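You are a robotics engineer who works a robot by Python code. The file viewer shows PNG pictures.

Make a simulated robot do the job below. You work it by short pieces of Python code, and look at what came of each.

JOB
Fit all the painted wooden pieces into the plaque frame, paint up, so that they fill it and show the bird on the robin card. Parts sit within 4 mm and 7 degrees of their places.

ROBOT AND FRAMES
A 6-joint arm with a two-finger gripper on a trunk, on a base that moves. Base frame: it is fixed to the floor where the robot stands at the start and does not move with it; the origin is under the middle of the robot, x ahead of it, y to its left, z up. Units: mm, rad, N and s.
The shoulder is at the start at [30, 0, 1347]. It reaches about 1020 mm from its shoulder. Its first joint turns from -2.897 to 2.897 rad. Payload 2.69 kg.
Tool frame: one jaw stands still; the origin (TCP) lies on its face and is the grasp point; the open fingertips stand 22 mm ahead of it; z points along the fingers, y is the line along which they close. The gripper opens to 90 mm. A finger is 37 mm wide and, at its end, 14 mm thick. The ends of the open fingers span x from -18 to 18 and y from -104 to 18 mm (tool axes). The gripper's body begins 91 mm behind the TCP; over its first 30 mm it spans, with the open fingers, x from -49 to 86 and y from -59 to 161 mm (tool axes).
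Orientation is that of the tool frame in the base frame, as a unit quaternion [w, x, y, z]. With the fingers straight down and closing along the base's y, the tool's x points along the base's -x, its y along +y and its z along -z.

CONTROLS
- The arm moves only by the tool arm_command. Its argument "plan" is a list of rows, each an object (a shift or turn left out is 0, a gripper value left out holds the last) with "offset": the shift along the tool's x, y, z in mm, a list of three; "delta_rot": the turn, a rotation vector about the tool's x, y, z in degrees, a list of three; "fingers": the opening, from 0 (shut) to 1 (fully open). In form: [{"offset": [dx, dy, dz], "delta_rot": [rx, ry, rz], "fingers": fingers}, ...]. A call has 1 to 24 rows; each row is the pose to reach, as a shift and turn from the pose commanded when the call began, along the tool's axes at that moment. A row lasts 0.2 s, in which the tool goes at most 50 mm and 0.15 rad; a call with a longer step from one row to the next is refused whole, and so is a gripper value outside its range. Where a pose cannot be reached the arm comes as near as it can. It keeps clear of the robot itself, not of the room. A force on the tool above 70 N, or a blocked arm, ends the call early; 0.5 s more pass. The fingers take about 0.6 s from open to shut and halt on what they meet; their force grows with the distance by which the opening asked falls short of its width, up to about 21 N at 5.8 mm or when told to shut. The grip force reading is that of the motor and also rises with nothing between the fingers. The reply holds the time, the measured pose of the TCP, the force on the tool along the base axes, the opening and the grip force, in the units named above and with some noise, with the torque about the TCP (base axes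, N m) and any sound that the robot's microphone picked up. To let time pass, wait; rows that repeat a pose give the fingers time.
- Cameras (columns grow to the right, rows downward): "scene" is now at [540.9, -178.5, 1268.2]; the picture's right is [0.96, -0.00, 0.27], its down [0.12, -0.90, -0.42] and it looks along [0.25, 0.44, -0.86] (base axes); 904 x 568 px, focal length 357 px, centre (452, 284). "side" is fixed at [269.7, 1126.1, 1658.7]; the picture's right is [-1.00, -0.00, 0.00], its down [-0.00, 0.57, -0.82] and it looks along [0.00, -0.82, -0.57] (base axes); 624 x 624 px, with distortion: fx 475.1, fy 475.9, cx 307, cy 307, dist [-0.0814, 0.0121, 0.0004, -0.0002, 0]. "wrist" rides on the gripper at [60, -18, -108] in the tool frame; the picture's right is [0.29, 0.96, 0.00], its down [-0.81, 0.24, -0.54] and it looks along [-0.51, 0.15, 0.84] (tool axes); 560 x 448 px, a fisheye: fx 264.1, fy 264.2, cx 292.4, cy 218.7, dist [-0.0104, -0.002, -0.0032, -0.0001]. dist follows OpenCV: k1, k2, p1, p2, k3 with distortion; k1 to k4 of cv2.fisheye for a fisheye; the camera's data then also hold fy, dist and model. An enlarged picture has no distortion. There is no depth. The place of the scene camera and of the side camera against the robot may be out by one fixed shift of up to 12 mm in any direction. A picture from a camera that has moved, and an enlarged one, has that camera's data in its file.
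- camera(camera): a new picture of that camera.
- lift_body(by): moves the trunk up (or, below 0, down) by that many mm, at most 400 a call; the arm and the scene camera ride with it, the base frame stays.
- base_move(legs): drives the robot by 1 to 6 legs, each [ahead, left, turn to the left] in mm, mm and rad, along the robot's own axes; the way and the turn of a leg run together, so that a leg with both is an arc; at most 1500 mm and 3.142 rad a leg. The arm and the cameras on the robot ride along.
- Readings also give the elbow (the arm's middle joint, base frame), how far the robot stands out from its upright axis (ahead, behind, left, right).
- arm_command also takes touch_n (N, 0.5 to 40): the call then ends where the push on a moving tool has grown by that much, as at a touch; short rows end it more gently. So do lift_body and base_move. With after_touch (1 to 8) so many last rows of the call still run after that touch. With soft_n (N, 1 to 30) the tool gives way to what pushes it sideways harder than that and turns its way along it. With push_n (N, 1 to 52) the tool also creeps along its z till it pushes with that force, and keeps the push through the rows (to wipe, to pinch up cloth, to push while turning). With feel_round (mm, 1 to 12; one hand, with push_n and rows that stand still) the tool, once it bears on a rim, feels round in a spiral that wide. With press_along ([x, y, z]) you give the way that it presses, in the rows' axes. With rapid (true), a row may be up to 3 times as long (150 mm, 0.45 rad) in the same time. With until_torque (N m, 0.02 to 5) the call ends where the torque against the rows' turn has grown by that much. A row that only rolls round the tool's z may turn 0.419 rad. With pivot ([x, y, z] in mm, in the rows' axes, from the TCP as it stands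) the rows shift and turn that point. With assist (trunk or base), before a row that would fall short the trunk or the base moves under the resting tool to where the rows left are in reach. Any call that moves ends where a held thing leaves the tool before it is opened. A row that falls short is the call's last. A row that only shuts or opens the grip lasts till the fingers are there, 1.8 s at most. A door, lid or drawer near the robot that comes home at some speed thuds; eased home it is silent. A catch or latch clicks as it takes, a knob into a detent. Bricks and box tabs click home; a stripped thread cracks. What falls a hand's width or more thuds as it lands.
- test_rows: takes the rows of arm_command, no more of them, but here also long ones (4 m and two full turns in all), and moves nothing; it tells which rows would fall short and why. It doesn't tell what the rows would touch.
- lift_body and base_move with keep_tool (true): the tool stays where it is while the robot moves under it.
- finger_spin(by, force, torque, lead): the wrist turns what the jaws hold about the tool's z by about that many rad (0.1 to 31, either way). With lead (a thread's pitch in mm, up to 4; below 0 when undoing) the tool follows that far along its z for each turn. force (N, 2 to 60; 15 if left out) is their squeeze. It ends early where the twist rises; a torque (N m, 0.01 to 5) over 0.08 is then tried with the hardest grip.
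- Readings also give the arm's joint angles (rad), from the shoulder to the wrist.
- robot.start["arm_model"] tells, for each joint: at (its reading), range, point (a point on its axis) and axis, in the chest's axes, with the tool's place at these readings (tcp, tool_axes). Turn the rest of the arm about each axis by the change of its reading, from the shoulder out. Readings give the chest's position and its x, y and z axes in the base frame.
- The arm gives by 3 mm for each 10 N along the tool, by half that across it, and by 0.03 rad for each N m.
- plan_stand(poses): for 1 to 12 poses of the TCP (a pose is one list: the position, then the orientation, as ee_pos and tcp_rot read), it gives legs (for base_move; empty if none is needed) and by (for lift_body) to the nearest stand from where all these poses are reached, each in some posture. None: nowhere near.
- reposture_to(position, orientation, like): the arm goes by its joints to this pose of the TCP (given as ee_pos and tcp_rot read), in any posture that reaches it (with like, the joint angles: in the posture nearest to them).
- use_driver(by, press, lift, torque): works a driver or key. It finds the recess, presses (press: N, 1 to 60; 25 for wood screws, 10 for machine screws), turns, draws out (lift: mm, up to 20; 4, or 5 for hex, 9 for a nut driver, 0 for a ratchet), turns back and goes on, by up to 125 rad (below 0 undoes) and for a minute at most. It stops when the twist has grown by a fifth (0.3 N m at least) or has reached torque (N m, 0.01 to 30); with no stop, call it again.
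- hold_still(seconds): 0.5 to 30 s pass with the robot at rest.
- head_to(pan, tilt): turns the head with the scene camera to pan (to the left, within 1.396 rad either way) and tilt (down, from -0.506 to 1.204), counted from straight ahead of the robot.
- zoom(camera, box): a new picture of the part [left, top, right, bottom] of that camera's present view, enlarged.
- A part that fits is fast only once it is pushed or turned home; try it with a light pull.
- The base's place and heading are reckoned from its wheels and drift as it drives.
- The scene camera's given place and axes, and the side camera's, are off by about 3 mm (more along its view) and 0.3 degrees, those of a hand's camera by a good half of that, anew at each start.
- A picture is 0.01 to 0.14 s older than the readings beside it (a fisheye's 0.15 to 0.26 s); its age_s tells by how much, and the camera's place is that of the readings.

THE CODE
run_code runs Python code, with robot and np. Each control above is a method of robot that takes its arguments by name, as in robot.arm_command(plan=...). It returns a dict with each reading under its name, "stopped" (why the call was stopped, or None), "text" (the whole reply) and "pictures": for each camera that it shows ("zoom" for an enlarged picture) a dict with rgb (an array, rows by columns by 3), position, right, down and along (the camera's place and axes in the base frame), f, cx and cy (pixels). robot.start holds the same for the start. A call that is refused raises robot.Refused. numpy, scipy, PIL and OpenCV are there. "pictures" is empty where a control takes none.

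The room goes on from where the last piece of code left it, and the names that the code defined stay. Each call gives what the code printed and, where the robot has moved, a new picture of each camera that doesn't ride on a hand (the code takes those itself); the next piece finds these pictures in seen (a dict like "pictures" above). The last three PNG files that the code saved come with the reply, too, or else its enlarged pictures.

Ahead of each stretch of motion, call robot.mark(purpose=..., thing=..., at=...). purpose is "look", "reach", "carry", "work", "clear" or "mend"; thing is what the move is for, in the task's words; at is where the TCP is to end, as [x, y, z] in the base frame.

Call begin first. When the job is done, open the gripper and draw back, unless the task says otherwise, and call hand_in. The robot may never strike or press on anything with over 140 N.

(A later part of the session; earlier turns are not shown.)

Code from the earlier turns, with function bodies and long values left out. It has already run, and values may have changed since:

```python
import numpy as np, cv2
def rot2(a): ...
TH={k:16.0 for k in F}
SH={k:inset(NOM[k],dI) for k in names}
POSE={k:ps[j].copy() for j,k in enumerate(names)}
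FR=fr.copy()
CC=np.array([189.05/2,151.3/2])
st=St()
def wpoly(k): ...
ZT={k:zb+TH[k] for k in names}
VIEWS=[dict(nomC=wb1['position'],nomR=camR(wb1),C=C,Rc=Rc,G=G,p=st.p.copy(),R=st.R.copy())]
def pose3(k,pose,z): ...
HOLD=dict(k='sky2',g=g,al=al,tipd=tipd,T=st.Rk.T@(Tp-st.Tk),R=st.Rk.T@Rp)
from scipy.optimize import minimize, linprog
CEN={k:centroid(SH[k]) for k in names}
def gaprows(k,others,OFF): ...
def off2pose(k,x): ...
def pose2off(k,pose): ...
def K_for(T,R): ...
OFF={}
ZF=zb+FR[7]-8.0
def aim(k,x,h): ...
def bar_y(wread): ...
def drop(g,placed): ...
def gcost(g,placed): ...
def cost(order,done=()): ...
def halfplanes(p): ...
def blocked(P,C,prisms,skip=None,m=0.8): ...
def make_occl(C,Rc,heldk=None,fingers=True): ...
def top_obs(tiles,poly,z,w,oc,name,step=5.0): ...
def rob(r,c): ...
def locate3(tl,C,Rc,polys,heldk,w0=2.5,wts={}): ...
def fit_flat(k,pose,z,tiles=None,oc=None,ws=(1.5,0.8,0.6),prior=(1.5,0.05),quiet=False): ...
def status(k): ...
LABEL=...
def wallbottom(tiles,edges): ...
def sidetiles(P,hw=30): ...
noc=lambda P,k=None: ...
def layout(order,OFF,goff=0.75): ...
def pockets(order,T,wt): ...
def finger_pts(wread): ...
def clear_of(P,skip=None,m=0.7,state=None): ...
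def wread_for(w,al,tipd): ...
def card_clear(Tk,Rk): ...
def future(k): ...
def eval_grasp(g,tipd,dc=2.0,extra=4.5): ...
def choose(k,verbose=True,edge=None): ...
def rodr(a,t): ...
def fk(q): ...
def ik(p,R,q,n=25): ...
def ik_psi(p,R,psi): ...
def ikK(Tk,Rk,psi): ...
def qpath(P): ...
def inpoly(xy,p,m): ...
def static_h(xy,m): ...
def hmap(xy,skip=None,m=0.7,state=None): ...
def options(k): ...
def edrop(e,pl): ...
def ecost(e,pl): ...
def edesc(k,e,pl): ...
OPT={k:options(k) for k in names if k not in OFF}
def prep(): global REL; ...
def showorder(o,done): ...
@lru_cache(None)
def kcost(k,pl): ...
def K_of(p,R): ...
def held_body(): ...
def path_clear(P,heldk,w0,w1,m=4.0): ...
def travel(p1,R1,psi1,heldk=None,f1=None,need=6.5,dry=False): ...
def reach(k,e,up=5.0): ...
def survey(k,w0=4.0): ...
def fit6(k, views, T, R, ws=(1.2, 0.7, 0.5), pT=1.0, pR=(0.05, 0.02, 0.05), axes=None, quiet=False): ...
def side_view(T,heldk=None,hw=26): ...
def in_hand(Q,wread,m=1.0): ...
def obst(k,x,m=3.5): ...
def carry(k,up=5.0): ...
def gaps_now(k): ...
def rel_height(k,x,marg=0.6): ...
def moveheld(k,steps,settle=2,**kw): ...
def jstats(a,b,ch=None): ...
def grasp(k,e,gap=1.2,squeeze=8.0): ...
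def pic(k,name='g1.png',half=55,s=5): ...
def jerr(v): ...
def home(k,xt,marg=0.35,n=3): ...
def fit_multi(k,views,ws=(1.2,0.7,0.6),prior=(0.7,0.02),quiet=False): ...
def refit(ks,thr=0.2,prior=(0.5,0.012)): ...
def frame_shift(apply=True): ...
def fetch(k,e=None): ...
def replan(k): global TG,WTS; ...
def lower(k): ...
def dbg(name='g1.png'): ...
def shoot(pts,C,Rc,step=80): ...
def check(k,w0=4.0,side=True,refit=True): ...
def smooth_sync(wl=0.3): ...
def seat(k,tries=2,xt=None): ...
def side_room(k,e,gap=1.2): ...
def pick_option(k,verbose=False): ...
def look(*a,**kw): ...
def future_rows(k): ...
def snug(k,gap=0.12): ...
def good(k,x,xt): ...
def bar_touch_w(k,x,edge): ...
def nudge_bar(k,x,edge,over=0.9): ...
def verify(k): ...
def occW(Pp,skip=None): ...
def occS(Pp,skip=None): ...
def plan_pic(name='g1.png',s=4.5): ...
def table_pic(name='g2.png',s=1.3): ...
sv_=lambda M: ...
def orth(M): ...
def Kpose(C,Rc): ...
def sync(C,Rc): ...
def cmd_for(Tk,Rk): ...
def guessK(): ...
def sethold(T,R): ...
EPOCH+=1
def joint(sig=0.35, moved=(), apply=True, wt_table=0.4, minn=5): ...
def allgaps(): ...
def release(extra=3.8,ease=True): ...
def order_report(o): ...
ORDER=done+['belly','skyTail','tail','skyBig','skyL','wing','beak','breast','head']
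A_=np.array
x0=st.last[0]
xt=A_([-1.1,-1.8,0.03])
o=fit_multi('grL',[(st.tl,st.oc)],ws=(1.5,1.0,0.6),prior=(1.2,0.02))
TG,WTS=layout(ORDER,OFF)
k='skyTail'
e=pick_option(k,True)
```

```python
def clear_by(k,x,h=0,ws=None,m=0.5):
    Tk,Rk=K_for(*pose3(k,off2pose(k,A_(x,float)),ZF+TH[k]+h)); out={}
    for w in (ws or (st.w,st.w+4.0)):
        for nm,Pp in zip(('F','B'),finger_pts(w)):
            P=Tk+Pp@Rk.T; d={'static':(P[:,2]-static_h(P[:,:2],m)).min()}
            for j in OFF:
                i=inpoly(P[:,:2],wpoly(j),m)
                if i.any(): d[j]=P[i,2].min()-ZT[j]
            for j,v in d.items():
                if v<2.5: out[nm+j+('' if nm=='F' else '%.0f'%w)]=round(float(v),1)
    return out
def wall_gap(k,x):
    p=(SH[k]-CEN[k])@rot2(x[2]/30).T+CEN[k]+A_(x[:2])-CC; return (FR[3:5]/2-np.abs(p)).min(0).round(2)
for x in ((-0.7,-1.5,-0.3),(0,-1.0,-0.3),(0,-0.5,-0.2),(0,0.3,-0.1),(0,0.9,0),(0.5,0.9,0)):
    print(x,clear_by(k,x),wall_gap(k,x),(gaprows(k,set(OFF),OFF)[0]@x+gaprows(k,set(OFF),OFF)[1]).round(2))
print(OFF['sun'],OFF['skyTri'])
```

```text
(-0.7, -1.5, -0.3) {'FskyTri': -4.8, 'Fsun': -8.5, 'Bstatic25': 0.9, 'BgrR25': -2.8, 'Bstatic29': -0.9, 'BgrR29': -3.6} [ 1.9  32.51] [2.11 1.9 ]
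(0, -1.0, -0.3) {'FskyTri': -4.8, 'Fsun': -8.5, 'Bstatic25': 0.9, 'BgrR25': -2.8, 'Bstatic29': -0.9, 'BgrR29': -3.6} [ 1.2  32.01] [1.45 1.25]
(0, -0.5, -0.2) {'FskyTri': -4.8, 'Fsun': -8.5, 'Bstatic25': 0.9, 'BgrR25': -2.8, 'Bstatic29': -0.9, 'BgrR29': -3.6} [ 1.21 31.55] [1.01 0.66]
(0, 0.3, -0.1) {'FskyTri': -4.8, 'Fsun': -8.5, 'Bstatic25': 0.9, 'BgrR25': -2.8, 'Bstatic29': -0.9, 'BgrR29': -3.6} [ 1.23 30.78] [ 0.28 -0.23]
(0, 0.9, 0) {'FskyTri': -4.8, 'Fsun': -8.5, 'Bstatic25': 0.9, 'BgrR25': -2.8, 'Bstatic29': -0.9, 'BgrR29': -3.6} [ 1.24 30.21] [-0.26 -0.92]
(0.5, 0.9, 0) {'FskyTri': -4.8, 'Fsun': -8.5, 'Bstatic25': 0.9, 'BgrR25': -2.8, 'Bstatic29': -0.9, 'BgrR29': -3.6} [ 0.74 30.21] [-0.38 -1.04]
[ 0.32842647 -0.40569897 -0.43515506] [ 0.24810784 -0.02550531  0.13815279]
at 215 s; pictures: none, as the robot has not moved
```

```python
x0=st.last[0]; xi=A_([-0.1,-1.3,-0.3])
moveheld(k,[(x0*.4+xi*.6,22),(xi,19.5),(xi,16),(A_([-0.1,-0.6,-0.2]),12),(A_([-0.1,0.4,-0.1]),10),(A_([-0.1,0.9,0]),9.5)]); st.last=check(k,w0=2,refit=False); joint(moved=['sun']); st.last=gaps_now(k); print(wall_gap(k,st.last[0]),clear_by(k,st.last[0],st.last[1].mean())); pic(k,'g2.png')
```

```text
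t 216.3 p [593.5, 77.0, 913.7] psi 29.69 tilt [17.55 10.26] w 24.7 ff 13.0 F [-0.7, 0.1, 0.4] stop None
look: off guess [-0.83 -0.54 -0.69] [-0.19  0.06  0.43] n 258 med 0.03 sd [0.01 0.02 0.02] nom [6.3 2.7 8.5]  
 held skyTail off [0.46 0.02 0.23] final [-0.37 -0.06 -0.12] bottom 8.8..8.9 tilt [0.1 0.2] finger 0.4 [('sun', 0.58), ('sun', -0.42)]
joint med 0.035 hand [ 0.22 -0.06  0.01] frame [0.15 0.02] 0.01deg
    sun [ 0.33 -0.41 -0.44] -> [ 0.46 -0.41 -0.24] sd [0.09 1.5  0.24] n 6 med 0.00
 held skyTail off [0.55 0.04 0.23] final [-0.37 -0.06 -0.12] bottom 8.8..8.9 tilt [0.1 0.2] finger 0.4 [('sun', 0.42), ('sun', -0.29)]
[ 0.72 31.15] {'Fsun': 0.4}
at 216 s; pictures: scene, side, g2.png
```

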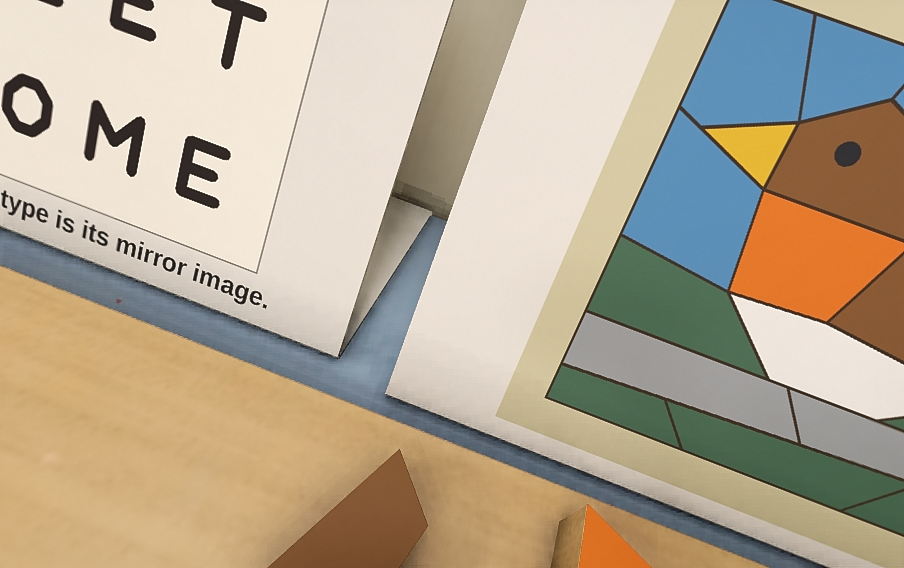

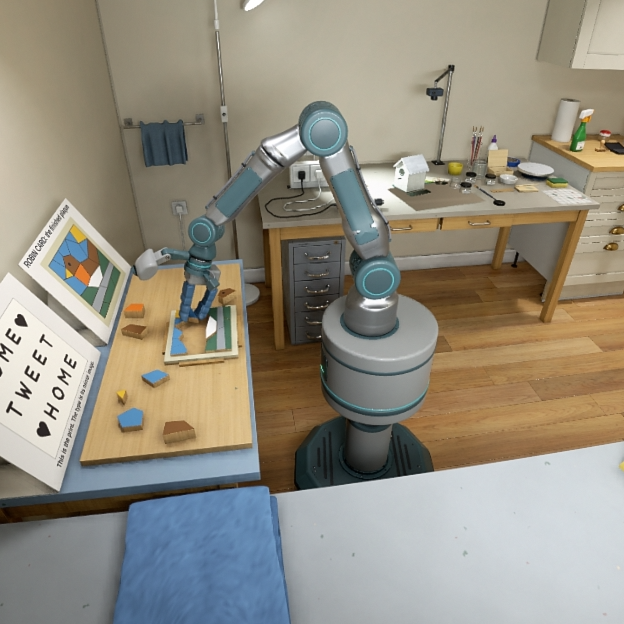

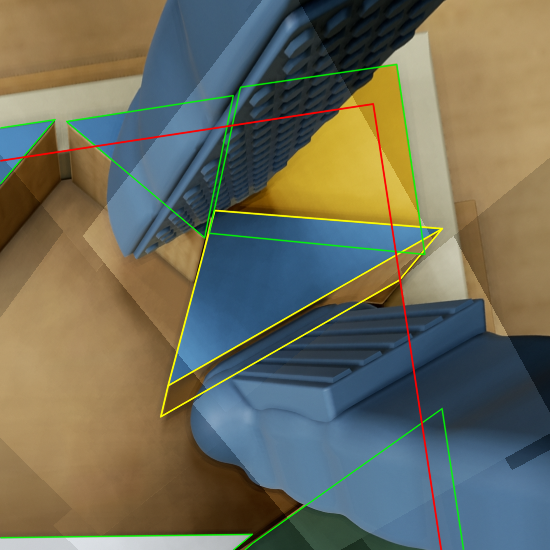

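```python
x0=st.last[0]; xt=A_([-0.1,1.2,0.0])
moveheld(k,[(x0*.4+xt*.6,9.3),(xt,9.2)]); st.last=check(k,w0=1.5,refit=False); joint(moved=['sun']); st.last=gaps_now(k); print(wall_gap(k,st.last[0]),clear_by(k,st.last[0],st.last[1].mean())); pic(k,'g2.png')
```

```text
t 217.2 p [595.4, 78.5, 913.1] psi 29.63 tilt [17.57 10.26] w 24.7 ff 13.4 F [0.4, -0.4, -0.4] stop None
look: off guess [-0.72  0.3  -0.59] [-0.17  0.11  0.37] n 261 med 0.04 sd [0.01 0.02 0.02] nom [6.1 2.5 8.7]  
 held skyTail off [-0.37  0.52  0.19] final [-0.37 -0.06 -0.12] bottom 8.6..8.7 tilt [0.1 0.2] finger 0.1 [('sun', 0.16), ('sun', -0.49)]
joint med 0.037 hand [ 0.18 -0.07  0.04] frame [ 0.1  -0.01] -0.00deg
    gb3 [ 0.52 -0.7   0.05] -> [ 0.76 -0.69  0.08] sd [0.11 0.05 0.05] n 23 med 0.03
 held skyTail off [-0.3   0.58  0.21] final [-0.37 -0.06 -0.12] bottom 8.6..8.8 tilt [0.2 0.2] finger 0.2 [('sun', 0.02), ('sun', -0.48)]
[ 1.57 30.61] {'Fsun': 0.2}
at 217 s; pictures: scene, side, g2.png
```

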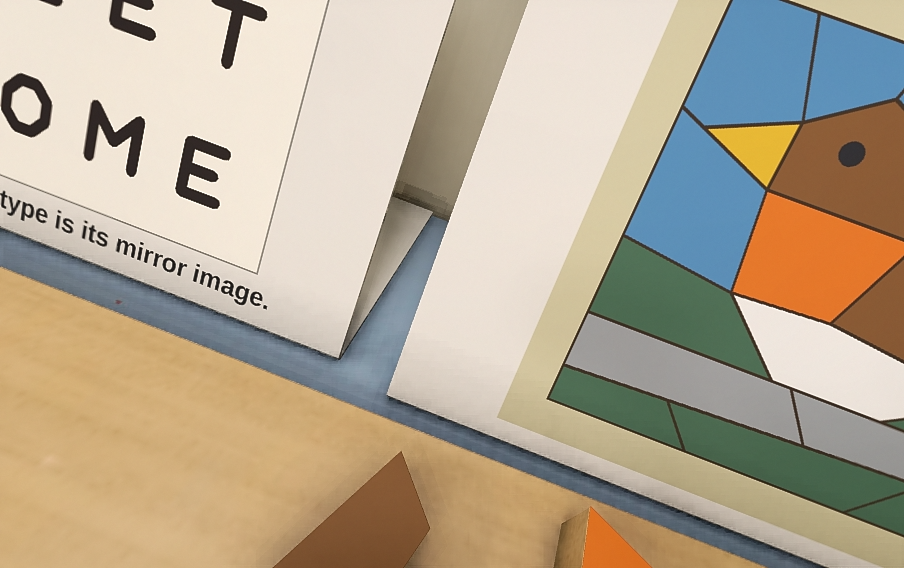

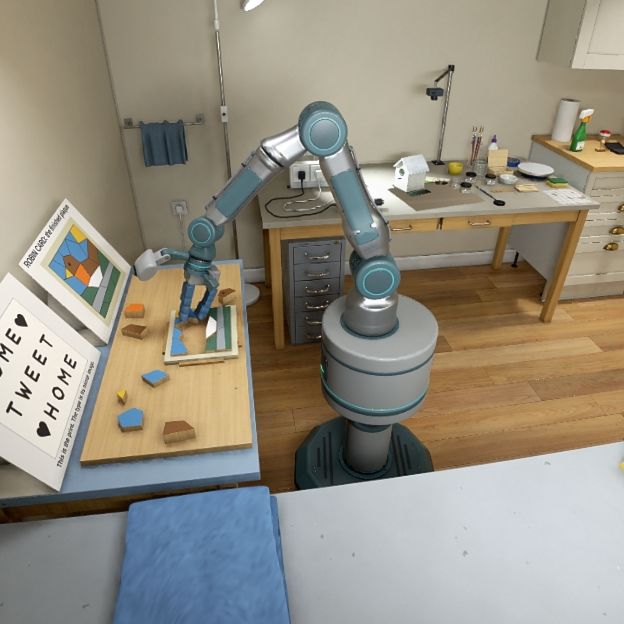

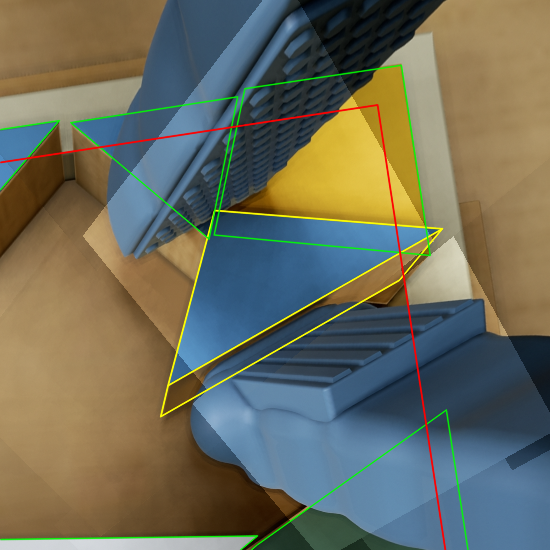

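```python
print(release(4.2)); pic(k,'g3.png'); print({a:b for a,b in allgaps().items() if 'sun' in a},wall_gap(k,OFF[k]))
TG,WTS=layout(ORDER,OFF); print(pockets(ORDER,TG,WTS))
```

```text
t 218.6 p [595.6, 78.0, 913.5] psi 29.37 tilt [17.74 10.26] w 28.8 ff 0.0 F [-0.2, -0.3, 0.5] stop None
look: off guess [ 0.01 -0.32  0.04] [ 0.03 -0.08 -0.02] n 268 med 0.05 sd [0.01 0.02 0.02] nom [5.3 1.1 7.9]  
  fit skyTail d [-0.2  -0.39] -0.02deg sd [0.04 0.04] 0.07 {'w0': (8, 0.0), 'w1': (14, -0.01)}
joint med 0.035 hand [ 0.02 -0.06 -0.03] frame [0.02 0.03] 0.01deg
    sun [ 0.51 -0.41 -0.12] -> [ 0.59 -0.01 -0.06] sd [0.08 0.09 0.09] n 18 med 0.01
  placed skyTail off [0.18 0.32 0.18] target [-0.37 -0.06 -0.12] gaps [('sun', 0.5), ('sun', 0.13)]
  shift on release [ 0.48 -0.25 -0.03]
  lie: dz 0.64 tilt [ 0.4 -0.1] med 0.03 n 52
True
{'skyTri-sun': [0.81, 1.01], 'sun-skyTail': [0.5, 0.13], 'sun-frame': [-0.02, 0.04, 0.77, 0.74]} [ 1.08 30.85]
{'tail': np.float64(1.88), 'skyL': np.float64(1.19), 'wing': np.float64(1.14), 'head': np.float64(0.64)}
at 219 s; pictures: scene, side, g3.png
```

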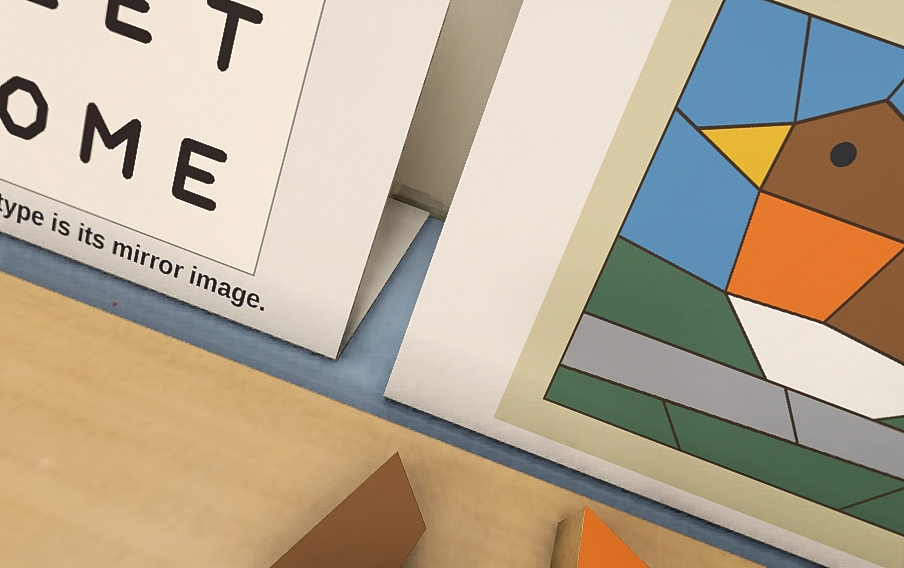

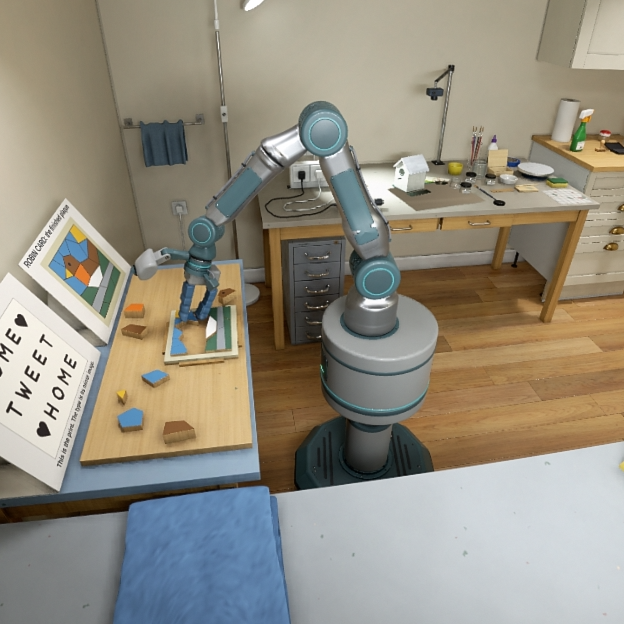

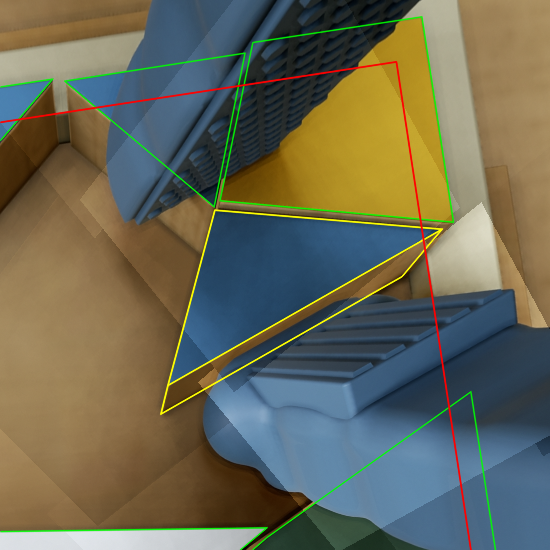

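```python
src='''
def fp_of(k,x): x=np.asarray(x,float); return (SH[k]-CEN[k])@rot2(x[2]/30).T+CEN[k]+x[:2]
def pdist(P,Q):
    n,d=halfplanes(P); m,e=halfplanes(Q); s=max((Q@n.T-d).min(0).max(),(P@m.T-e).min(0).max())
    if s<=0: return s
    def pd(A,B):
        a=B[None]; t=(np.roll(B,-1,0)-B)[None]; u=np.clip(((A[:,None]-a)*t).sum(2)/(t*t).sum(2),0,1); return np.linalg.norm(A[:,None]-a-t*u[...,None],axis=2).min()
    return min(pd(P,Q),pd(Q,P))
def tgaps(k,x,O=None,lim=6):
    O=OFF if O is None else O; P=fp_of(k,x); d={j:pdist(P,fp_of(j,O[j])) for j in O if j!=k and np.linalg.norm(CEN[j]-CEN[k])<110}
    d['frame']=(FR[3:5]/2-np.abs(P-CC)).min(); return {j:round(float(v),2) for j,v in d.items() if v<lim} if lim else d
def best_true(k,x0,lim=3.0,cap=2.2,O=None,frame=True):
    def f(x):
        g=np.array([v for j,v in tgaps(k,x,O,0).items() if frame or j!='frame']); g=np.append(g,cap)
        return 0.12*np.log(np.exp(-(g-g.min())/0.12).sum())-g.min()+0.02*((x-x0)**2*[1,1,4]).sum()+2*max(0,np.abs(x-x0)[:2].max()-lim)**2
    s=minimize(f,x0,method='Nelder-Mead',options=dict(xatol=0.01,fatol=0.002,initial_simplex=np.array([x0,x0+[.7,0,0],x0+[0,.7,0],x0+[0,0,.3]]))); return s.x,tgaps(k,s.x,O)
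'''
open('libY.py','w').write(src); exec(src)
k='tail'; e=pick_option(k,True); print(replan(k),TG[k],e['dr']); print(best_true(k,TG[k])); print(best_true(k,TG[k],frame=False))
```

```text
tail: e1 side6 s20 w32.1 xc-11 com8 marg3 tip13.5 lean4 pick6.5 card70 drop9.7 psi 257>216  room 5 cost 10.6
tail: e1 side6 s24 w31.7 xc-11 com4 marg3 tip13.5 lean5 pick6.5 card67 drop9.8 psi 257>216  room 5 cost 10.6
tail: e1F side6 s28 w31.3 xc11 com0 marg3 tip11.5 lean7 pick6.6 card41 drop9.8 psi 77>36  room 5 cost 10.6
tail: e3 side6 s34 w31.2 xc11 com1 marg3 tip11.5 lean7 pick6.6 card32 drop9.8 psi 71>30  room 5 cost 10.7
tail: e1 side6 s22 w31.9 xc-11 com6 marg3 tip13.5 lean4 pick6.5 card69 drop9.8 psi 257>216  room 5 cost 10.7
tail: e3 side6 s36 w31.4 xc11 com-1 marg3 tip11.5 lean7 pick6.6 card34 drop9.8 psi 71>30  room 5 cost 10.7
(array([-2.67428217, -2.064811  ,  0.18019425]), np.float64(1.8265253778180595)) [-0.20275336 -0.30951753  0.14452647] {'': np.float64(-5.986323609296505), 'skyBig': np.float64(9.641120834636467), 'skyTri': np.float64(0.24512090703512968), 'sun': np.float64(8.587726657441749), 'skyTail': np.float64(9.641120834636467), 'grR': np.float64(9.67305023935944)}
(array([-0.40532841, -0.42768856,  0.18052361]), {'grR': 2.27, 'sun': 1.27, 'belly': 1.07, 'skyTail': 1.09, 'frame': 1.09})
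(array([ 0.55129167, -0.84400575,  0.13439798]), {'grR': 1.51, 'sun': 1.5, 'belly': 1.55, 'skyTail': 1.78, 'frame': 0.09})
at 219 s; pictures: none, as the robot has not moved
```

```python
e=min([o for o in OPT[k] if o['g']['e']==1 and not o['g']['flip'] and abs(o['g']['s']-24)<0.6 and o['tipd']==13.5],key=lambda o:o['q']); print(edesc(k,e,frozenset(OFF)))
reach(k,e); survey(k); grasp(k,e); pic(k,'g1.png')
```

```text
tail: e1 side6 s24 w31.7 xc-11 com4 marg3 tip13.5 lean5 pick6.5 card67 drop9.8 psi 257>216 
travel rows 19 rapid True dpsi 228 zc+26 clear 9.6 card 76 q6min 0.46 lim 0.31
t 223.0 p [725.2, 106.2, 916.9] psi 257.13 tilt [-0.98 -4.61] w 35.3 ff 0.0 F [-0.1, 0.9, -0.8] stop None
look: off guess [ 0.43  1.95 -0.05] [ 0.   -0.34  0.18] n 133 med 0.14 sd [0.03 0.03 0.04] nom [1.8 3.8 8.1] {'fin': (9, 0.21)} BAD
look: off guess [-0.  0. -0.] [-0.  0.  0.] n 133 med 0.14 sd [0.03 0.03 0.04] nom [1.8 3.8 8.1] {'fin': (9, 0.21)} BAD
Traceback (most recent call last):
  File "code147", line 2, in <module>
    reach(k,e); survey(k); grasp(k,e); pic(k,'g1.png')
                ~~~~~~^^^
RuntimeError: lost
at 223 s; pictures: scene, side, 3351_zoom.png, 3352_zoom.png, 3353_zoom.png
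```

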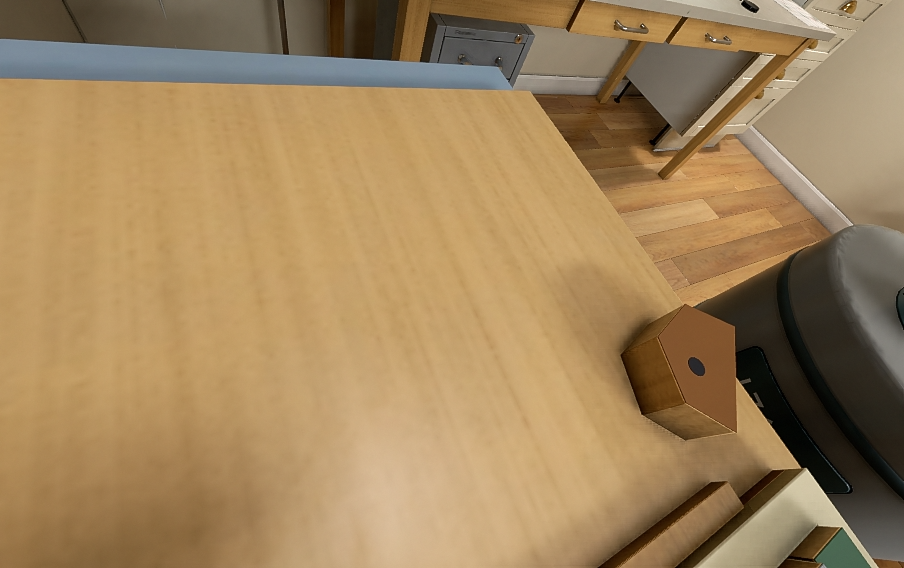

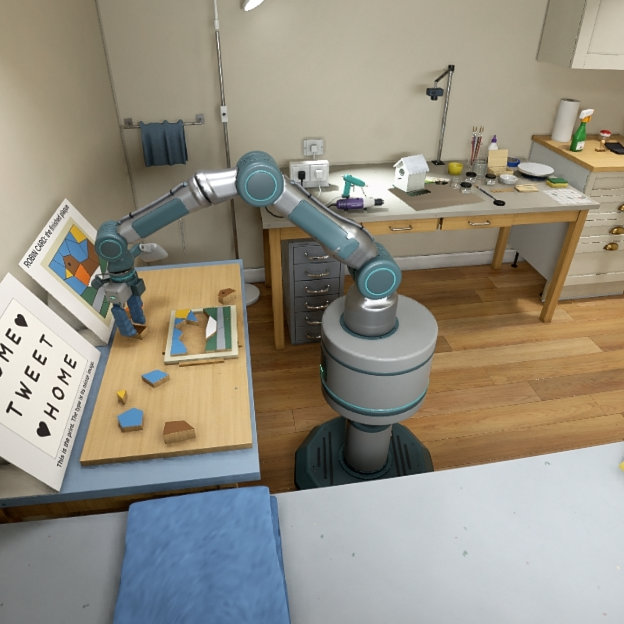

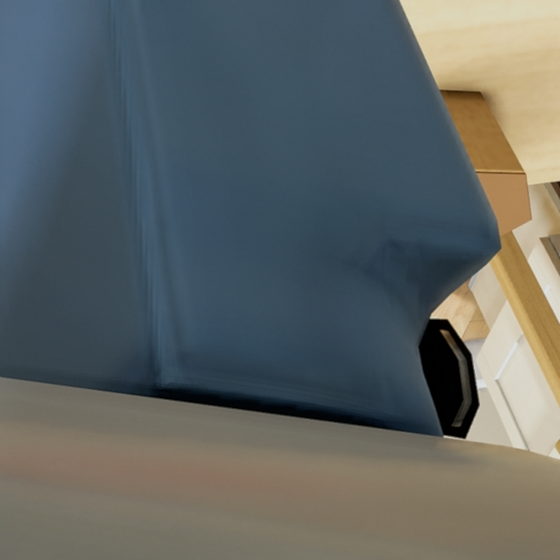

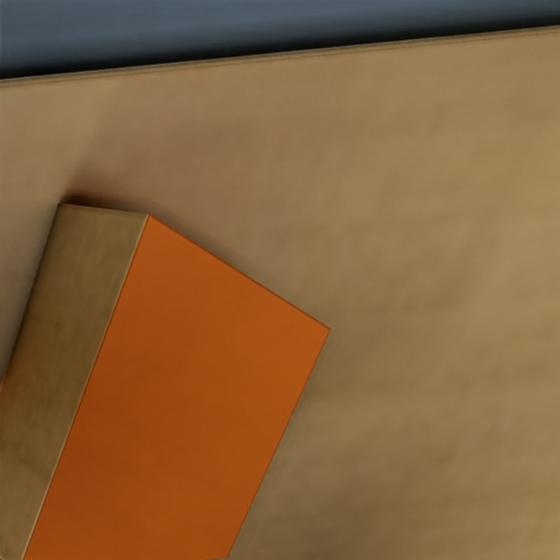

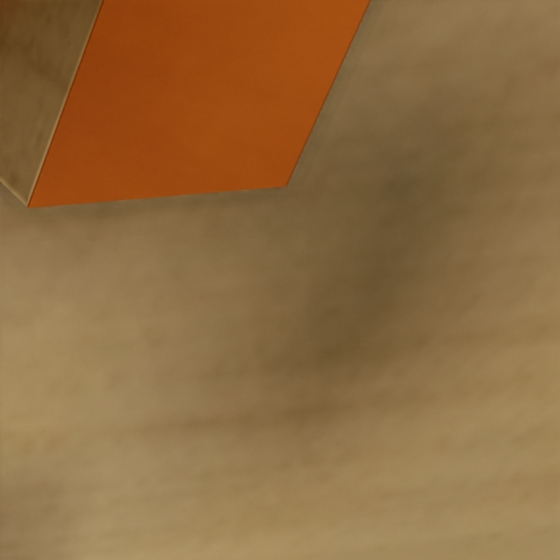

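```python
v=VIEWS[-1]
for j in v['G']:
    I=v['G'][j][0]; r_=st.res[j]; print(j,{int(e_):(int((I==e_).sum()),round(float(np.median(r_[I==e_])),2)) for e_ in sorted(set(I))})
print(frame_shift(apply=False)); po,inf=fit_flat(k,POSE[k],ZT[k]); pic(k,'g1.png')
```

```text
skyTL {0: (5, -0.26), 1: (1, -0.39), 2: (5, -0.19), 3: (5, -0.11), 4: (3, 0.03)}
sky2 {0: (5, -0.07), 1: (4, -0.15), 2: (2, -0.25), 3: (6, -0.07)}
sky3 {0: (2, 0.18), 1: (5, -0.09), 2: (7, -0.18), 3: (9, -0.15)}
breast {0: (6, -0.15), 1: (6, -0.02), 2: (6, -0.08), 3: (9, -0.08)}
tail {0: (6, -0.29), 1: (1, 0.08), 2: (5, 0.17), 3: (12, 0.0)}
fin {0: (9, 0.21)}
fout {2: (11, -0.14), 3: (3, -0.44)}
False
  flat tail d [ 0.24 -0.06] -0.03deg sd [0.03 0.02] 0.06 {0: (7, -0.04), 1: (1, 0.07), 2: (6, -0.07), 3: (15, -0.01)}
at 223 s; pictures: g1.png
```

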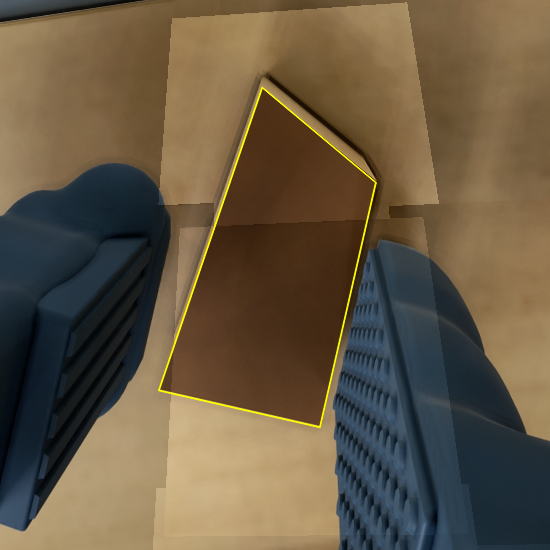

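```python
src='''
def survey(k,w0=4.0):
    look(w0=w0); md=lambda:np.median(np.abs(np.concatenate(list(st.res.values()))))
    if md()>0.12: look(w0=6.0,guess=(st.Tk,st.Rk))
    if md()>0.2: raise RuntimeError('lost')
    po,inf=fit_flat(k,POSE[k],ZT[k])
    if inf is not None and inf['sd'][:2].max()<0.12 and inf['med']<0.12 and np.abs(inf['x'][:2]).max()>0.2: POSE[k]=po; print('  pose updated')
def carry2(k,xi,up=4.0):
    h=max(obst(k,xi),4)+up; HOLD['xi']=xi; print(f' insert at {xi.round(2)} hover {h:.1f}')
    p1,R1=aim(k,xi,h); robot.mark(purpose='carry',thing=LABEL[k],at=aim(k,xi,rel_height(k,xi))[0].round(0).tolist())
    return travel(p1,R1,HOLD['e']['psi1'],heldk=k)
def state(k):
    st.last=gaps_now(k); print('   true',tgaps(k,st.last[0]),'fingers',clear_by(k,st.last[0],st.last[1].mean()))
'''
open('libZ.py','w').write(src); exec(src)
POSE[k]=po; grasp(k,e); pic(k,'g1.png')
xi,g_=best_true(k,TG[k],frame=False); carry2(k,xi); st.last=check(k); joint(); state(k); pic(k,'g2.png')
```

```text
t 225.5 p [723.7, 105.6, 898.3] psi 256.77 tilt [-1.01 -4.73] w 31.1 ff 11.6 F [0.2, -0.2, 0.4] stop None
  expected w 31.6
look: off guess [-1.01  0.21  0.08] [-0.04 -0.06 -0.56] n 99 med 0.08 sd [0.03 0.07 0.05] nom [1.2 3.9 8. ]  
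  K err [-1.03  0.03 -0.08] dz 0.08
  flat tail d [ 0.28 -0.07] 0.20deg sd [0.03 0.03] 0.07 {0: (7, -0.05), 1: (1, 0.01), 2: (6, -0.07), 3: (15, -0.02)}
  fit6 tail d [-0.17  0.    0.3 ] [0.4 0.  0.1] sd [0.04 0.03 0.14] [0.3 0.2 0.1] {'w0': (7, 0.01), 'w1': (1, 0.08), 'w2': (6, 0.02), 'w3': (15, 0.01), 'wb2': (6, -0.01), 's0': (7, 0.08)}
  in K [[-21.8, -31.4, 4.7], [-21.4, 1.5, 7.5], [28.8, 0.9, 7.5], [41.9, -25.5, 5.2]]
 insert at [ 0.55 -0.84  0.13] hover 26.0
travel rows 9 rapid False dpsi -41 zc+36 clear 11.8 card 70 q6min 0.98 lim 0.31
t 227.8 p [552.4, 48.2, 929.5] psi 214.66 tilt [-4.25 -2.94] w 31.1 ff 11.3 F [-0.3, -0.7, 1.0] stop None
look: off guess [ 3.74 -1.65 -0.27] [0.1  0.08 0.29] n 194 med 0.09 sd [0.03 0.02 0.04] nom [6.  6.1 7.7] {'gb2': (7, 0.23), 'gb3': (4, 0.35)} 
  fit6 tail d [-0.13  0.09  0.26] [-0.6  0.1 -0.2] sd [0.04 0.02 0.08] [0.3 0.1 0.1] {'w0': (7, -0.01), 'w1': (1, 0.09), 'w2': (6, 0.1), 'w3': (15, 0.02), 'wb2': (6, -0.04), 's0': (7, 0.31), 's2': (5, 0.05)}
 held tail off [2.68 2.28 0.36] final [-0.2  -0.31  0.14] bottom 25.3..25.6 tilt [0.4 0.3] finger 15.7 [('skyTail', -0.17), ('skyTail', -0.56), ('grR', 3.14), ('grR', 3.52), ('frame', -1.97), ('frame', -1.82)]
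joint med 0.034 hand [-0.55 -0.03  0.23] frame [-0.3  -0.15] -0.14deg
    skyTri [ 0.25 -0.03  0.14] -> [ 0.25 -0.22  0.13] sd [0.35 0.07 0.15] n 7 med 0.00
    sun [ 0.59 -0.01 -0.06] -> [ 0.18 -0.04 -0.12] sd [0.06 0.07 0.1 ] n 24 med 0.06
    belly [ 0.12  0.13 -0.57] -> [-0.35  0.06 -0.63] sd [0.11 0.1  0.05] n 38 med 0.04
    grL [-0.03 -1.38 -0.18] -> [ 0.18 -1.28 -0.16] sd [0.14 0.1  0.07] n 28 med 0.04
    grR [ 0.58 -1.91  0.14] -> [ 0.66 -2.09  0.  ] sd [0.08 0.22 0.13] n 7 med 0.06
    brL [-0.02 -1.22 -0.1 ] -> [-0.29 -1.26 -0.07] sd [0.12 0.08 0.04] n 45 med 0.05
    brR [-0.21 -1.25  0.06] -> [-0.57 -1.36  0.  ] sd [0.09 0.11 0.06] n 9 med 0.02
    gb1 [-1.12 -0.62 -0.01] -> [-0.76 -0.67 -0.03] sd [0.17 0.08 0.09] n 17 med 0.03
    gb3 [ 0.79 -0.69  0.07] -> [ 0.32 -0.73  0.03] sd [0.08 0.2  0.19] n 5 med 0.01
 held tail off [2.59 2.23 0.36] final [-0.2  -0.31  0.14] bottom 25.4..25.9 tilt [0.4 0.5] finger 15.9 [('skyTail', -0.16), ('skyTail', -0.54), ('grR', 3.27), ('grR', 3.87), ('frame', -1.88), ('frame', -1.73)]
   true {'grR': 3.27, 'sun': -0.93, 'belly': 5.54, 'skyTail': -0.51, 'frame': -1.9} fingers {}
at 228 s; pictures: scene, side, g1.png, g2.png
```

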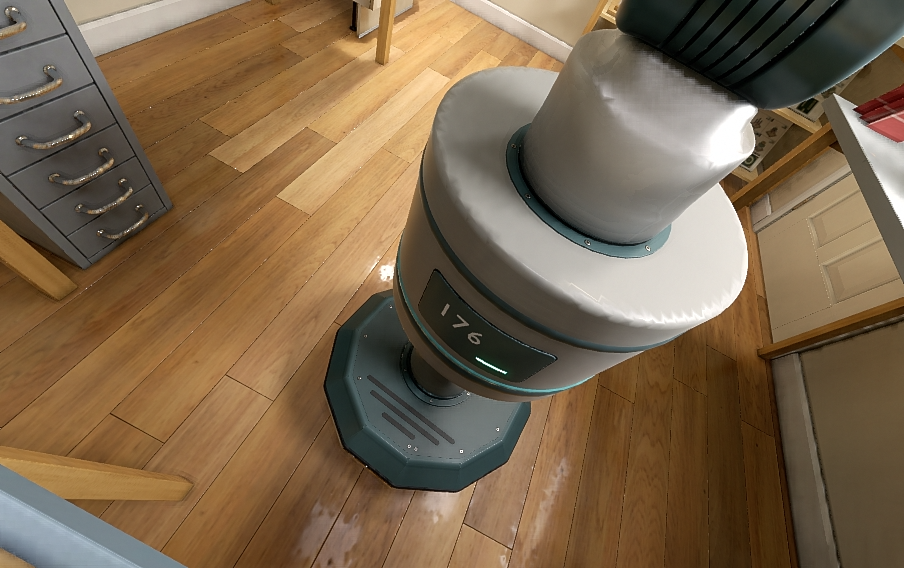

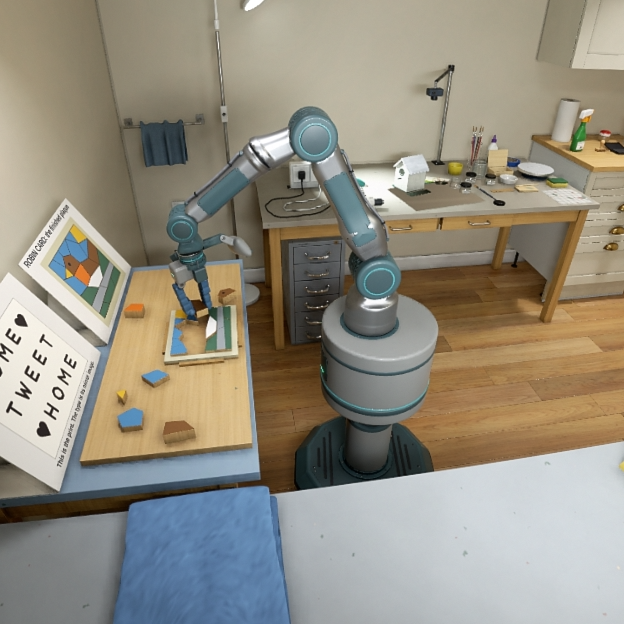

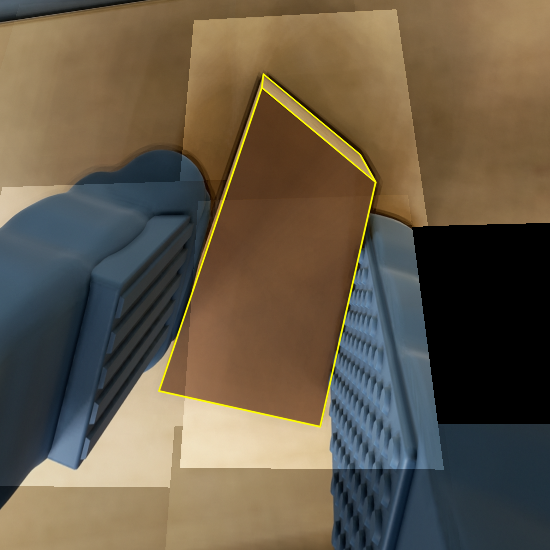

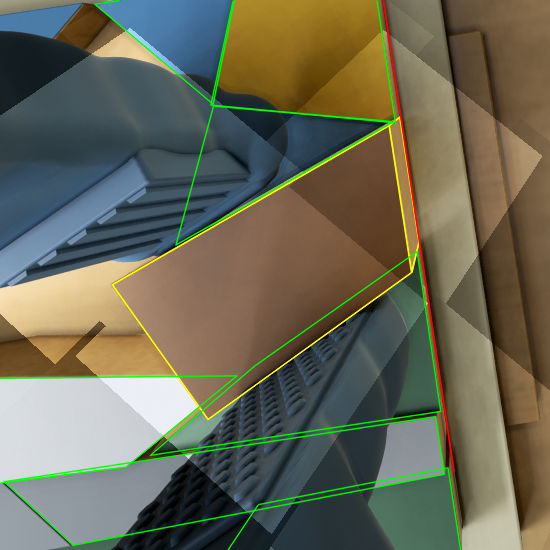

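```python
xi,g_=best_true(k,TG[k],frame=False); print(xi,g_); x0=st.last[0]
moveheld(k,[(x0*.45+xi*.55,25),(xi,23.8),(xi,21),(xi,19.2)]); st.last=check(k,w0=2,refit=False); joint(); state(k); pic(k,'g2.png')
```

```text
[ 0.4787125  -0.9809094   0.00037815] {'grR': 1.67, 'sun': 1.73, 'belly': 1.85, 'skyTail': 1.75, 'frame': 0.05}
t 229.1 p [548.5, 51.8, 922.7] psi 214.15 tilt [-3.8  -2.52] w 31.1 ff 11.8 F [-0.1, 0.1, 0.3] stop None
look: off guess [-0.94  0.79 -0.29] [-0.2  -0.25 -0.07] n 231 med 0.03 sd [0.02 0.01 0.03] nom [5.  6.5 8. ]  
 held tail off [-0.31 -1.68 -0.04] final [-0.2  -0.31  0.14] bottom 18.8..19.2 tilt [-0.3  0.2] finger 10.3 [('skyTail', 2.09), ('skyTail', 2.55), ('grR', 1.43), ('grR', 1.37), ('frame', 1.04), ('frame', 0.8)]
joint med 0.028 hand [-0.05 -0.04  0.03] frame [-0.01 -0.03] 0.00deg
    grR [ 0.66 -2.09  0.  ] -> [ 0.68 -2.33 -0.13] sd [0.06 0.2  0.1 ] n 11 med 0.06
 held tail off [-0.31 -1.72 -0.04] final [-0.2  -0.31  0.14] bottom 18.8..19.2 tilt [-0.3  0.2] finger 10.3 [('skyTail', 2.19), ('skyTail', 2.53), ('grR', 1.57), ('grR', 1.71), ('frame', 1.04), ('frame', 0.79)]
   true {'grR': 1.57, 'sun': 2.43, 'belly': 0.86, 'skyTail': 2.19, 'frame': 0.8} fingers {}
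at 229 s; pictures: scene, side, g2.png
```

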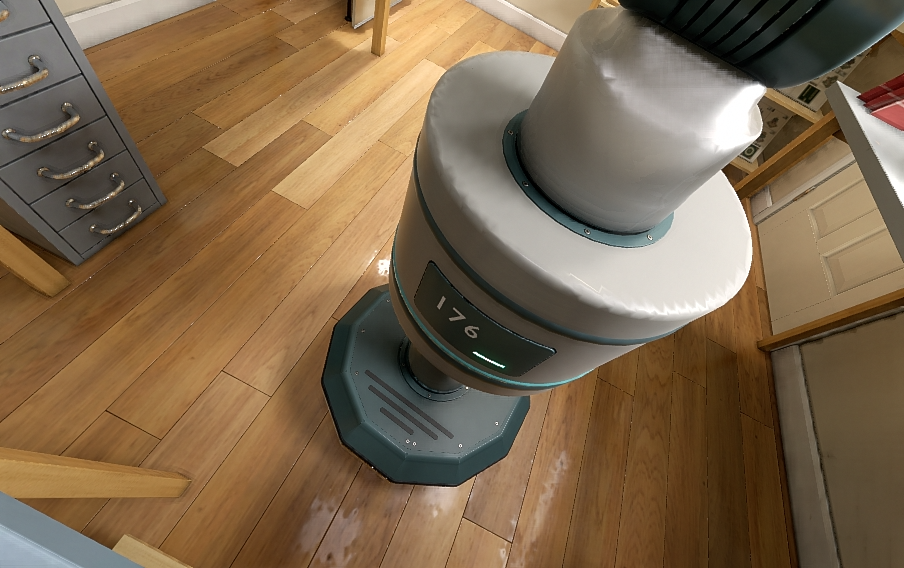

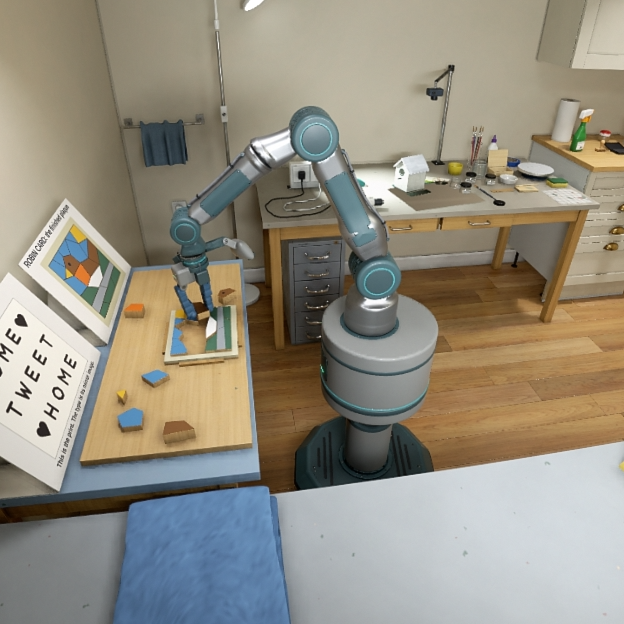

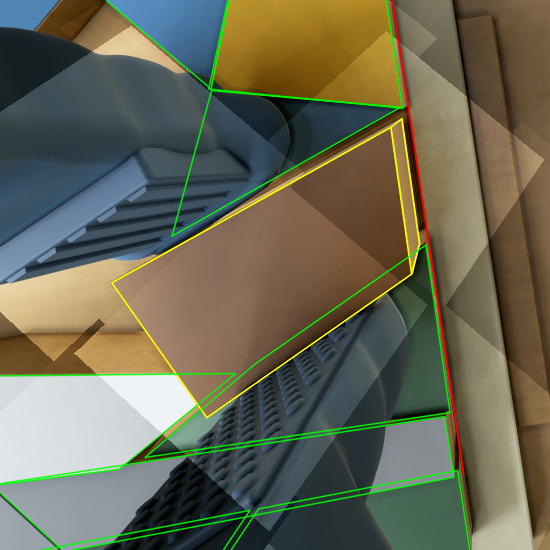

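```python
xt=A_([-0.45,-1.3,0.0]); h=rel_height(k,xt,0.7); print(h)
r=moveheld(k,[(xt,17.5),(xt,14.5),(xt,11.5),(xt,h)],touch_n=4)
if r['stopped']: EPOCH+=1
st.last=check(k,w0=2,refit=False); state(k); pic(k,'g2.png')
```

```text
9.31352180902213
t 230.5 p [549.6, 52.6, 913.5] psi 214.15 tilt [-3.85 -2.62] w 31.1 ff 11.6 F [0.5, -0.1, -0.5] stop None
look: off guess [-1.49  0.65  0.51] [-0.2  -0.18 -0.05] n 237 med 0.05 sd [0.02 0.01 0.02] nom [4.6 6.2 7.8] {'belly': (33, 0.31)} 
 held tail off [-1.19 -2.61 -0.03] final [-0.2  -0.31  0.14] bottom 9.7..10.0 tilt [-0.2  0.2] finger 1.0 [('skyTail', 2.72), ('skyTail', 3.05), ('grR', 1.16), ('grR', 1.32), ('frame', 1.92), ('frame', 1.68)]
 held tail off [-1.19 -2.61 -0.03] final [-0.2  -0.31  0.14] bottom 9.7..10.0 tilt [-0.2  0.2] finger 1.0 [('skyTail', 2.72), ('skyTail', 3.05), ('grR', 1.16), ('grR', 1.32), ('frame', 1.92), ('frame', 1.68)]
   true {'grR': 1.15, 'sun': 3.49, 'belly': -0.32, 'skyTail': 2.72, 'frame': 1.69} fingers {'FgrR': 1.2, 'BskyTail31': 1.8, 'Bsun35': 2.5, 'BskyTail35': 1.4}
at 231 s; pictures: scene, side, g2.png
```

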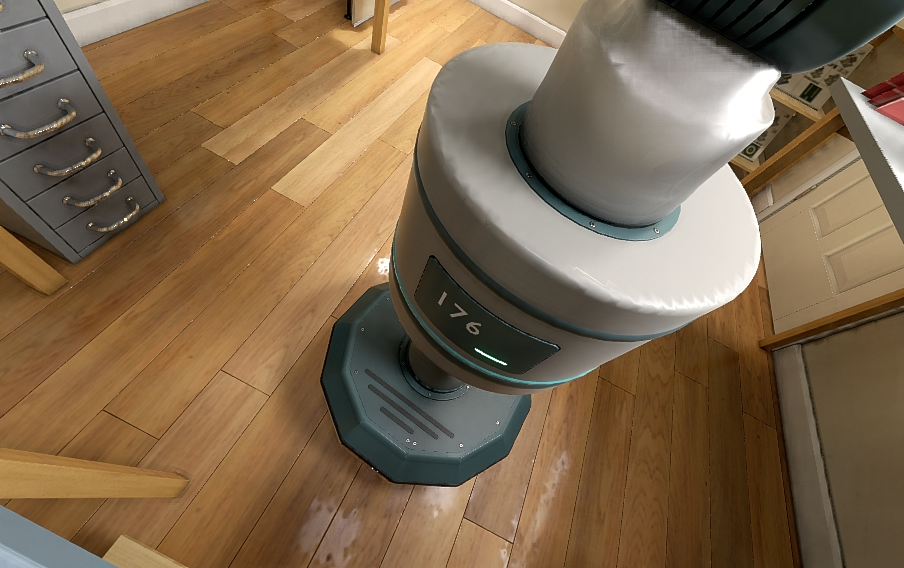

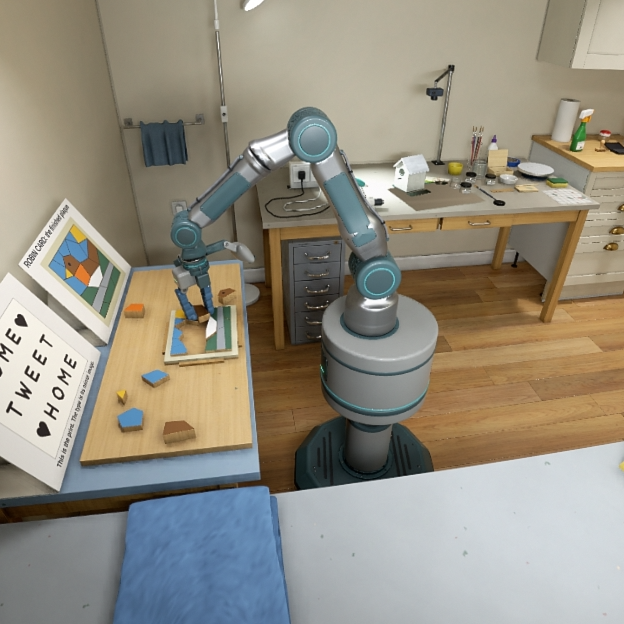

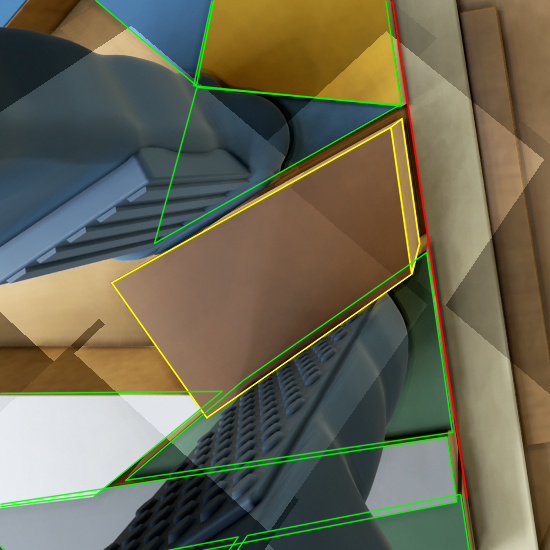

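```python
def use_last(): sync(VIEWS[-1]['C'],VIEWS[-1]['Rc'])
joint(moved=['belly']); state(k); use_last()
xt=A_([-0.25,-1.0,0.0]); x0=st.last[0]
moveheld(k,[(x0*.4+xt*.6,9.6),(xt,9.3)]); st.last=check(k,w0=2,refit=False); state(k)
```

```text
joint med 0.029 hand [-0.07  0.01  0.05] frame [0.01 0.01] 0.01deg
    belly [-0.39  0.01 -0.64] -> [-1.12 -0.28 -0.94] sd [0.09 0.09 0.04] n 42 med 0.02
 held tail off [-1.19 -2.67 -0.03] final [-0.2  -0.31  0.14] bottom 9.7..10.1 tilt [-0.2  0.2] finger 1.2 [('skyTail', 2.87), ('skyTail', 3.01), ('grR', 1.15), ('grR', 1.38), ('frame', 1.91), ('frame', 1.67)]
   true {'grR': 1.15, 'sun': 3.53, 'belly': 0.63, 'skyTail': 2.88, 'frame': 1.69} fingers {'FgrR': 1.3, 'BskyTail31': 1.9, 'BskyTail35': 1.5}
t 231.4 p [549.9, 50.9, 912.7] psi 214.17 tilt [-4.05 -2.26] w 31.1 ff 11.5 F [-0.1, 0.7, -0.8] stop None
look: off guess [-0.51 -0.23  0.19] [ 0.19  0.05 -0.07] n 236 med 0.03 sd [0.02 0.01 0.02] nom [3.3 6.4 8.4]  
 held tail off [-0.18 -1.55 -0.03] final [-0.2  -0.31  0.14] bottom 9.4..9.6 tilt [ 0.1 -0.2] finger 0.8 [('skyTail', 2.18), ('skyTail', 2.32), ('grR', 1.71), ('grR', 1.93), ('frame', 0.91), ('frame', 0.66)]
 held tail off [-0.18 -1.55 -0.03] final [-0.2  -0.31  0.14] bottom 9.4..9.6 tilt [ 0.1 -0.2] finger 0.8 [('skyTail', 2.18), ('skyTail', 2.32), ('grR', 1.71), ('grR', 1.93), ('frame', 0.91), ('frame', 0.66)]
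   true {'grR': 1.7, 'sun': 2.22, 'belly': 2.04, 'skyTail': 2.18, 'frame': 0.67} fingers {'FgrR': 0.9, 'BskyTail31': 1.5, 'Bsun35': 2.1, 'BskyTail35': 1.0}
at 231 s; pictures: scene, side, 3475_zoom.png, 3476_zoom.png, 3477_zoom.png
```

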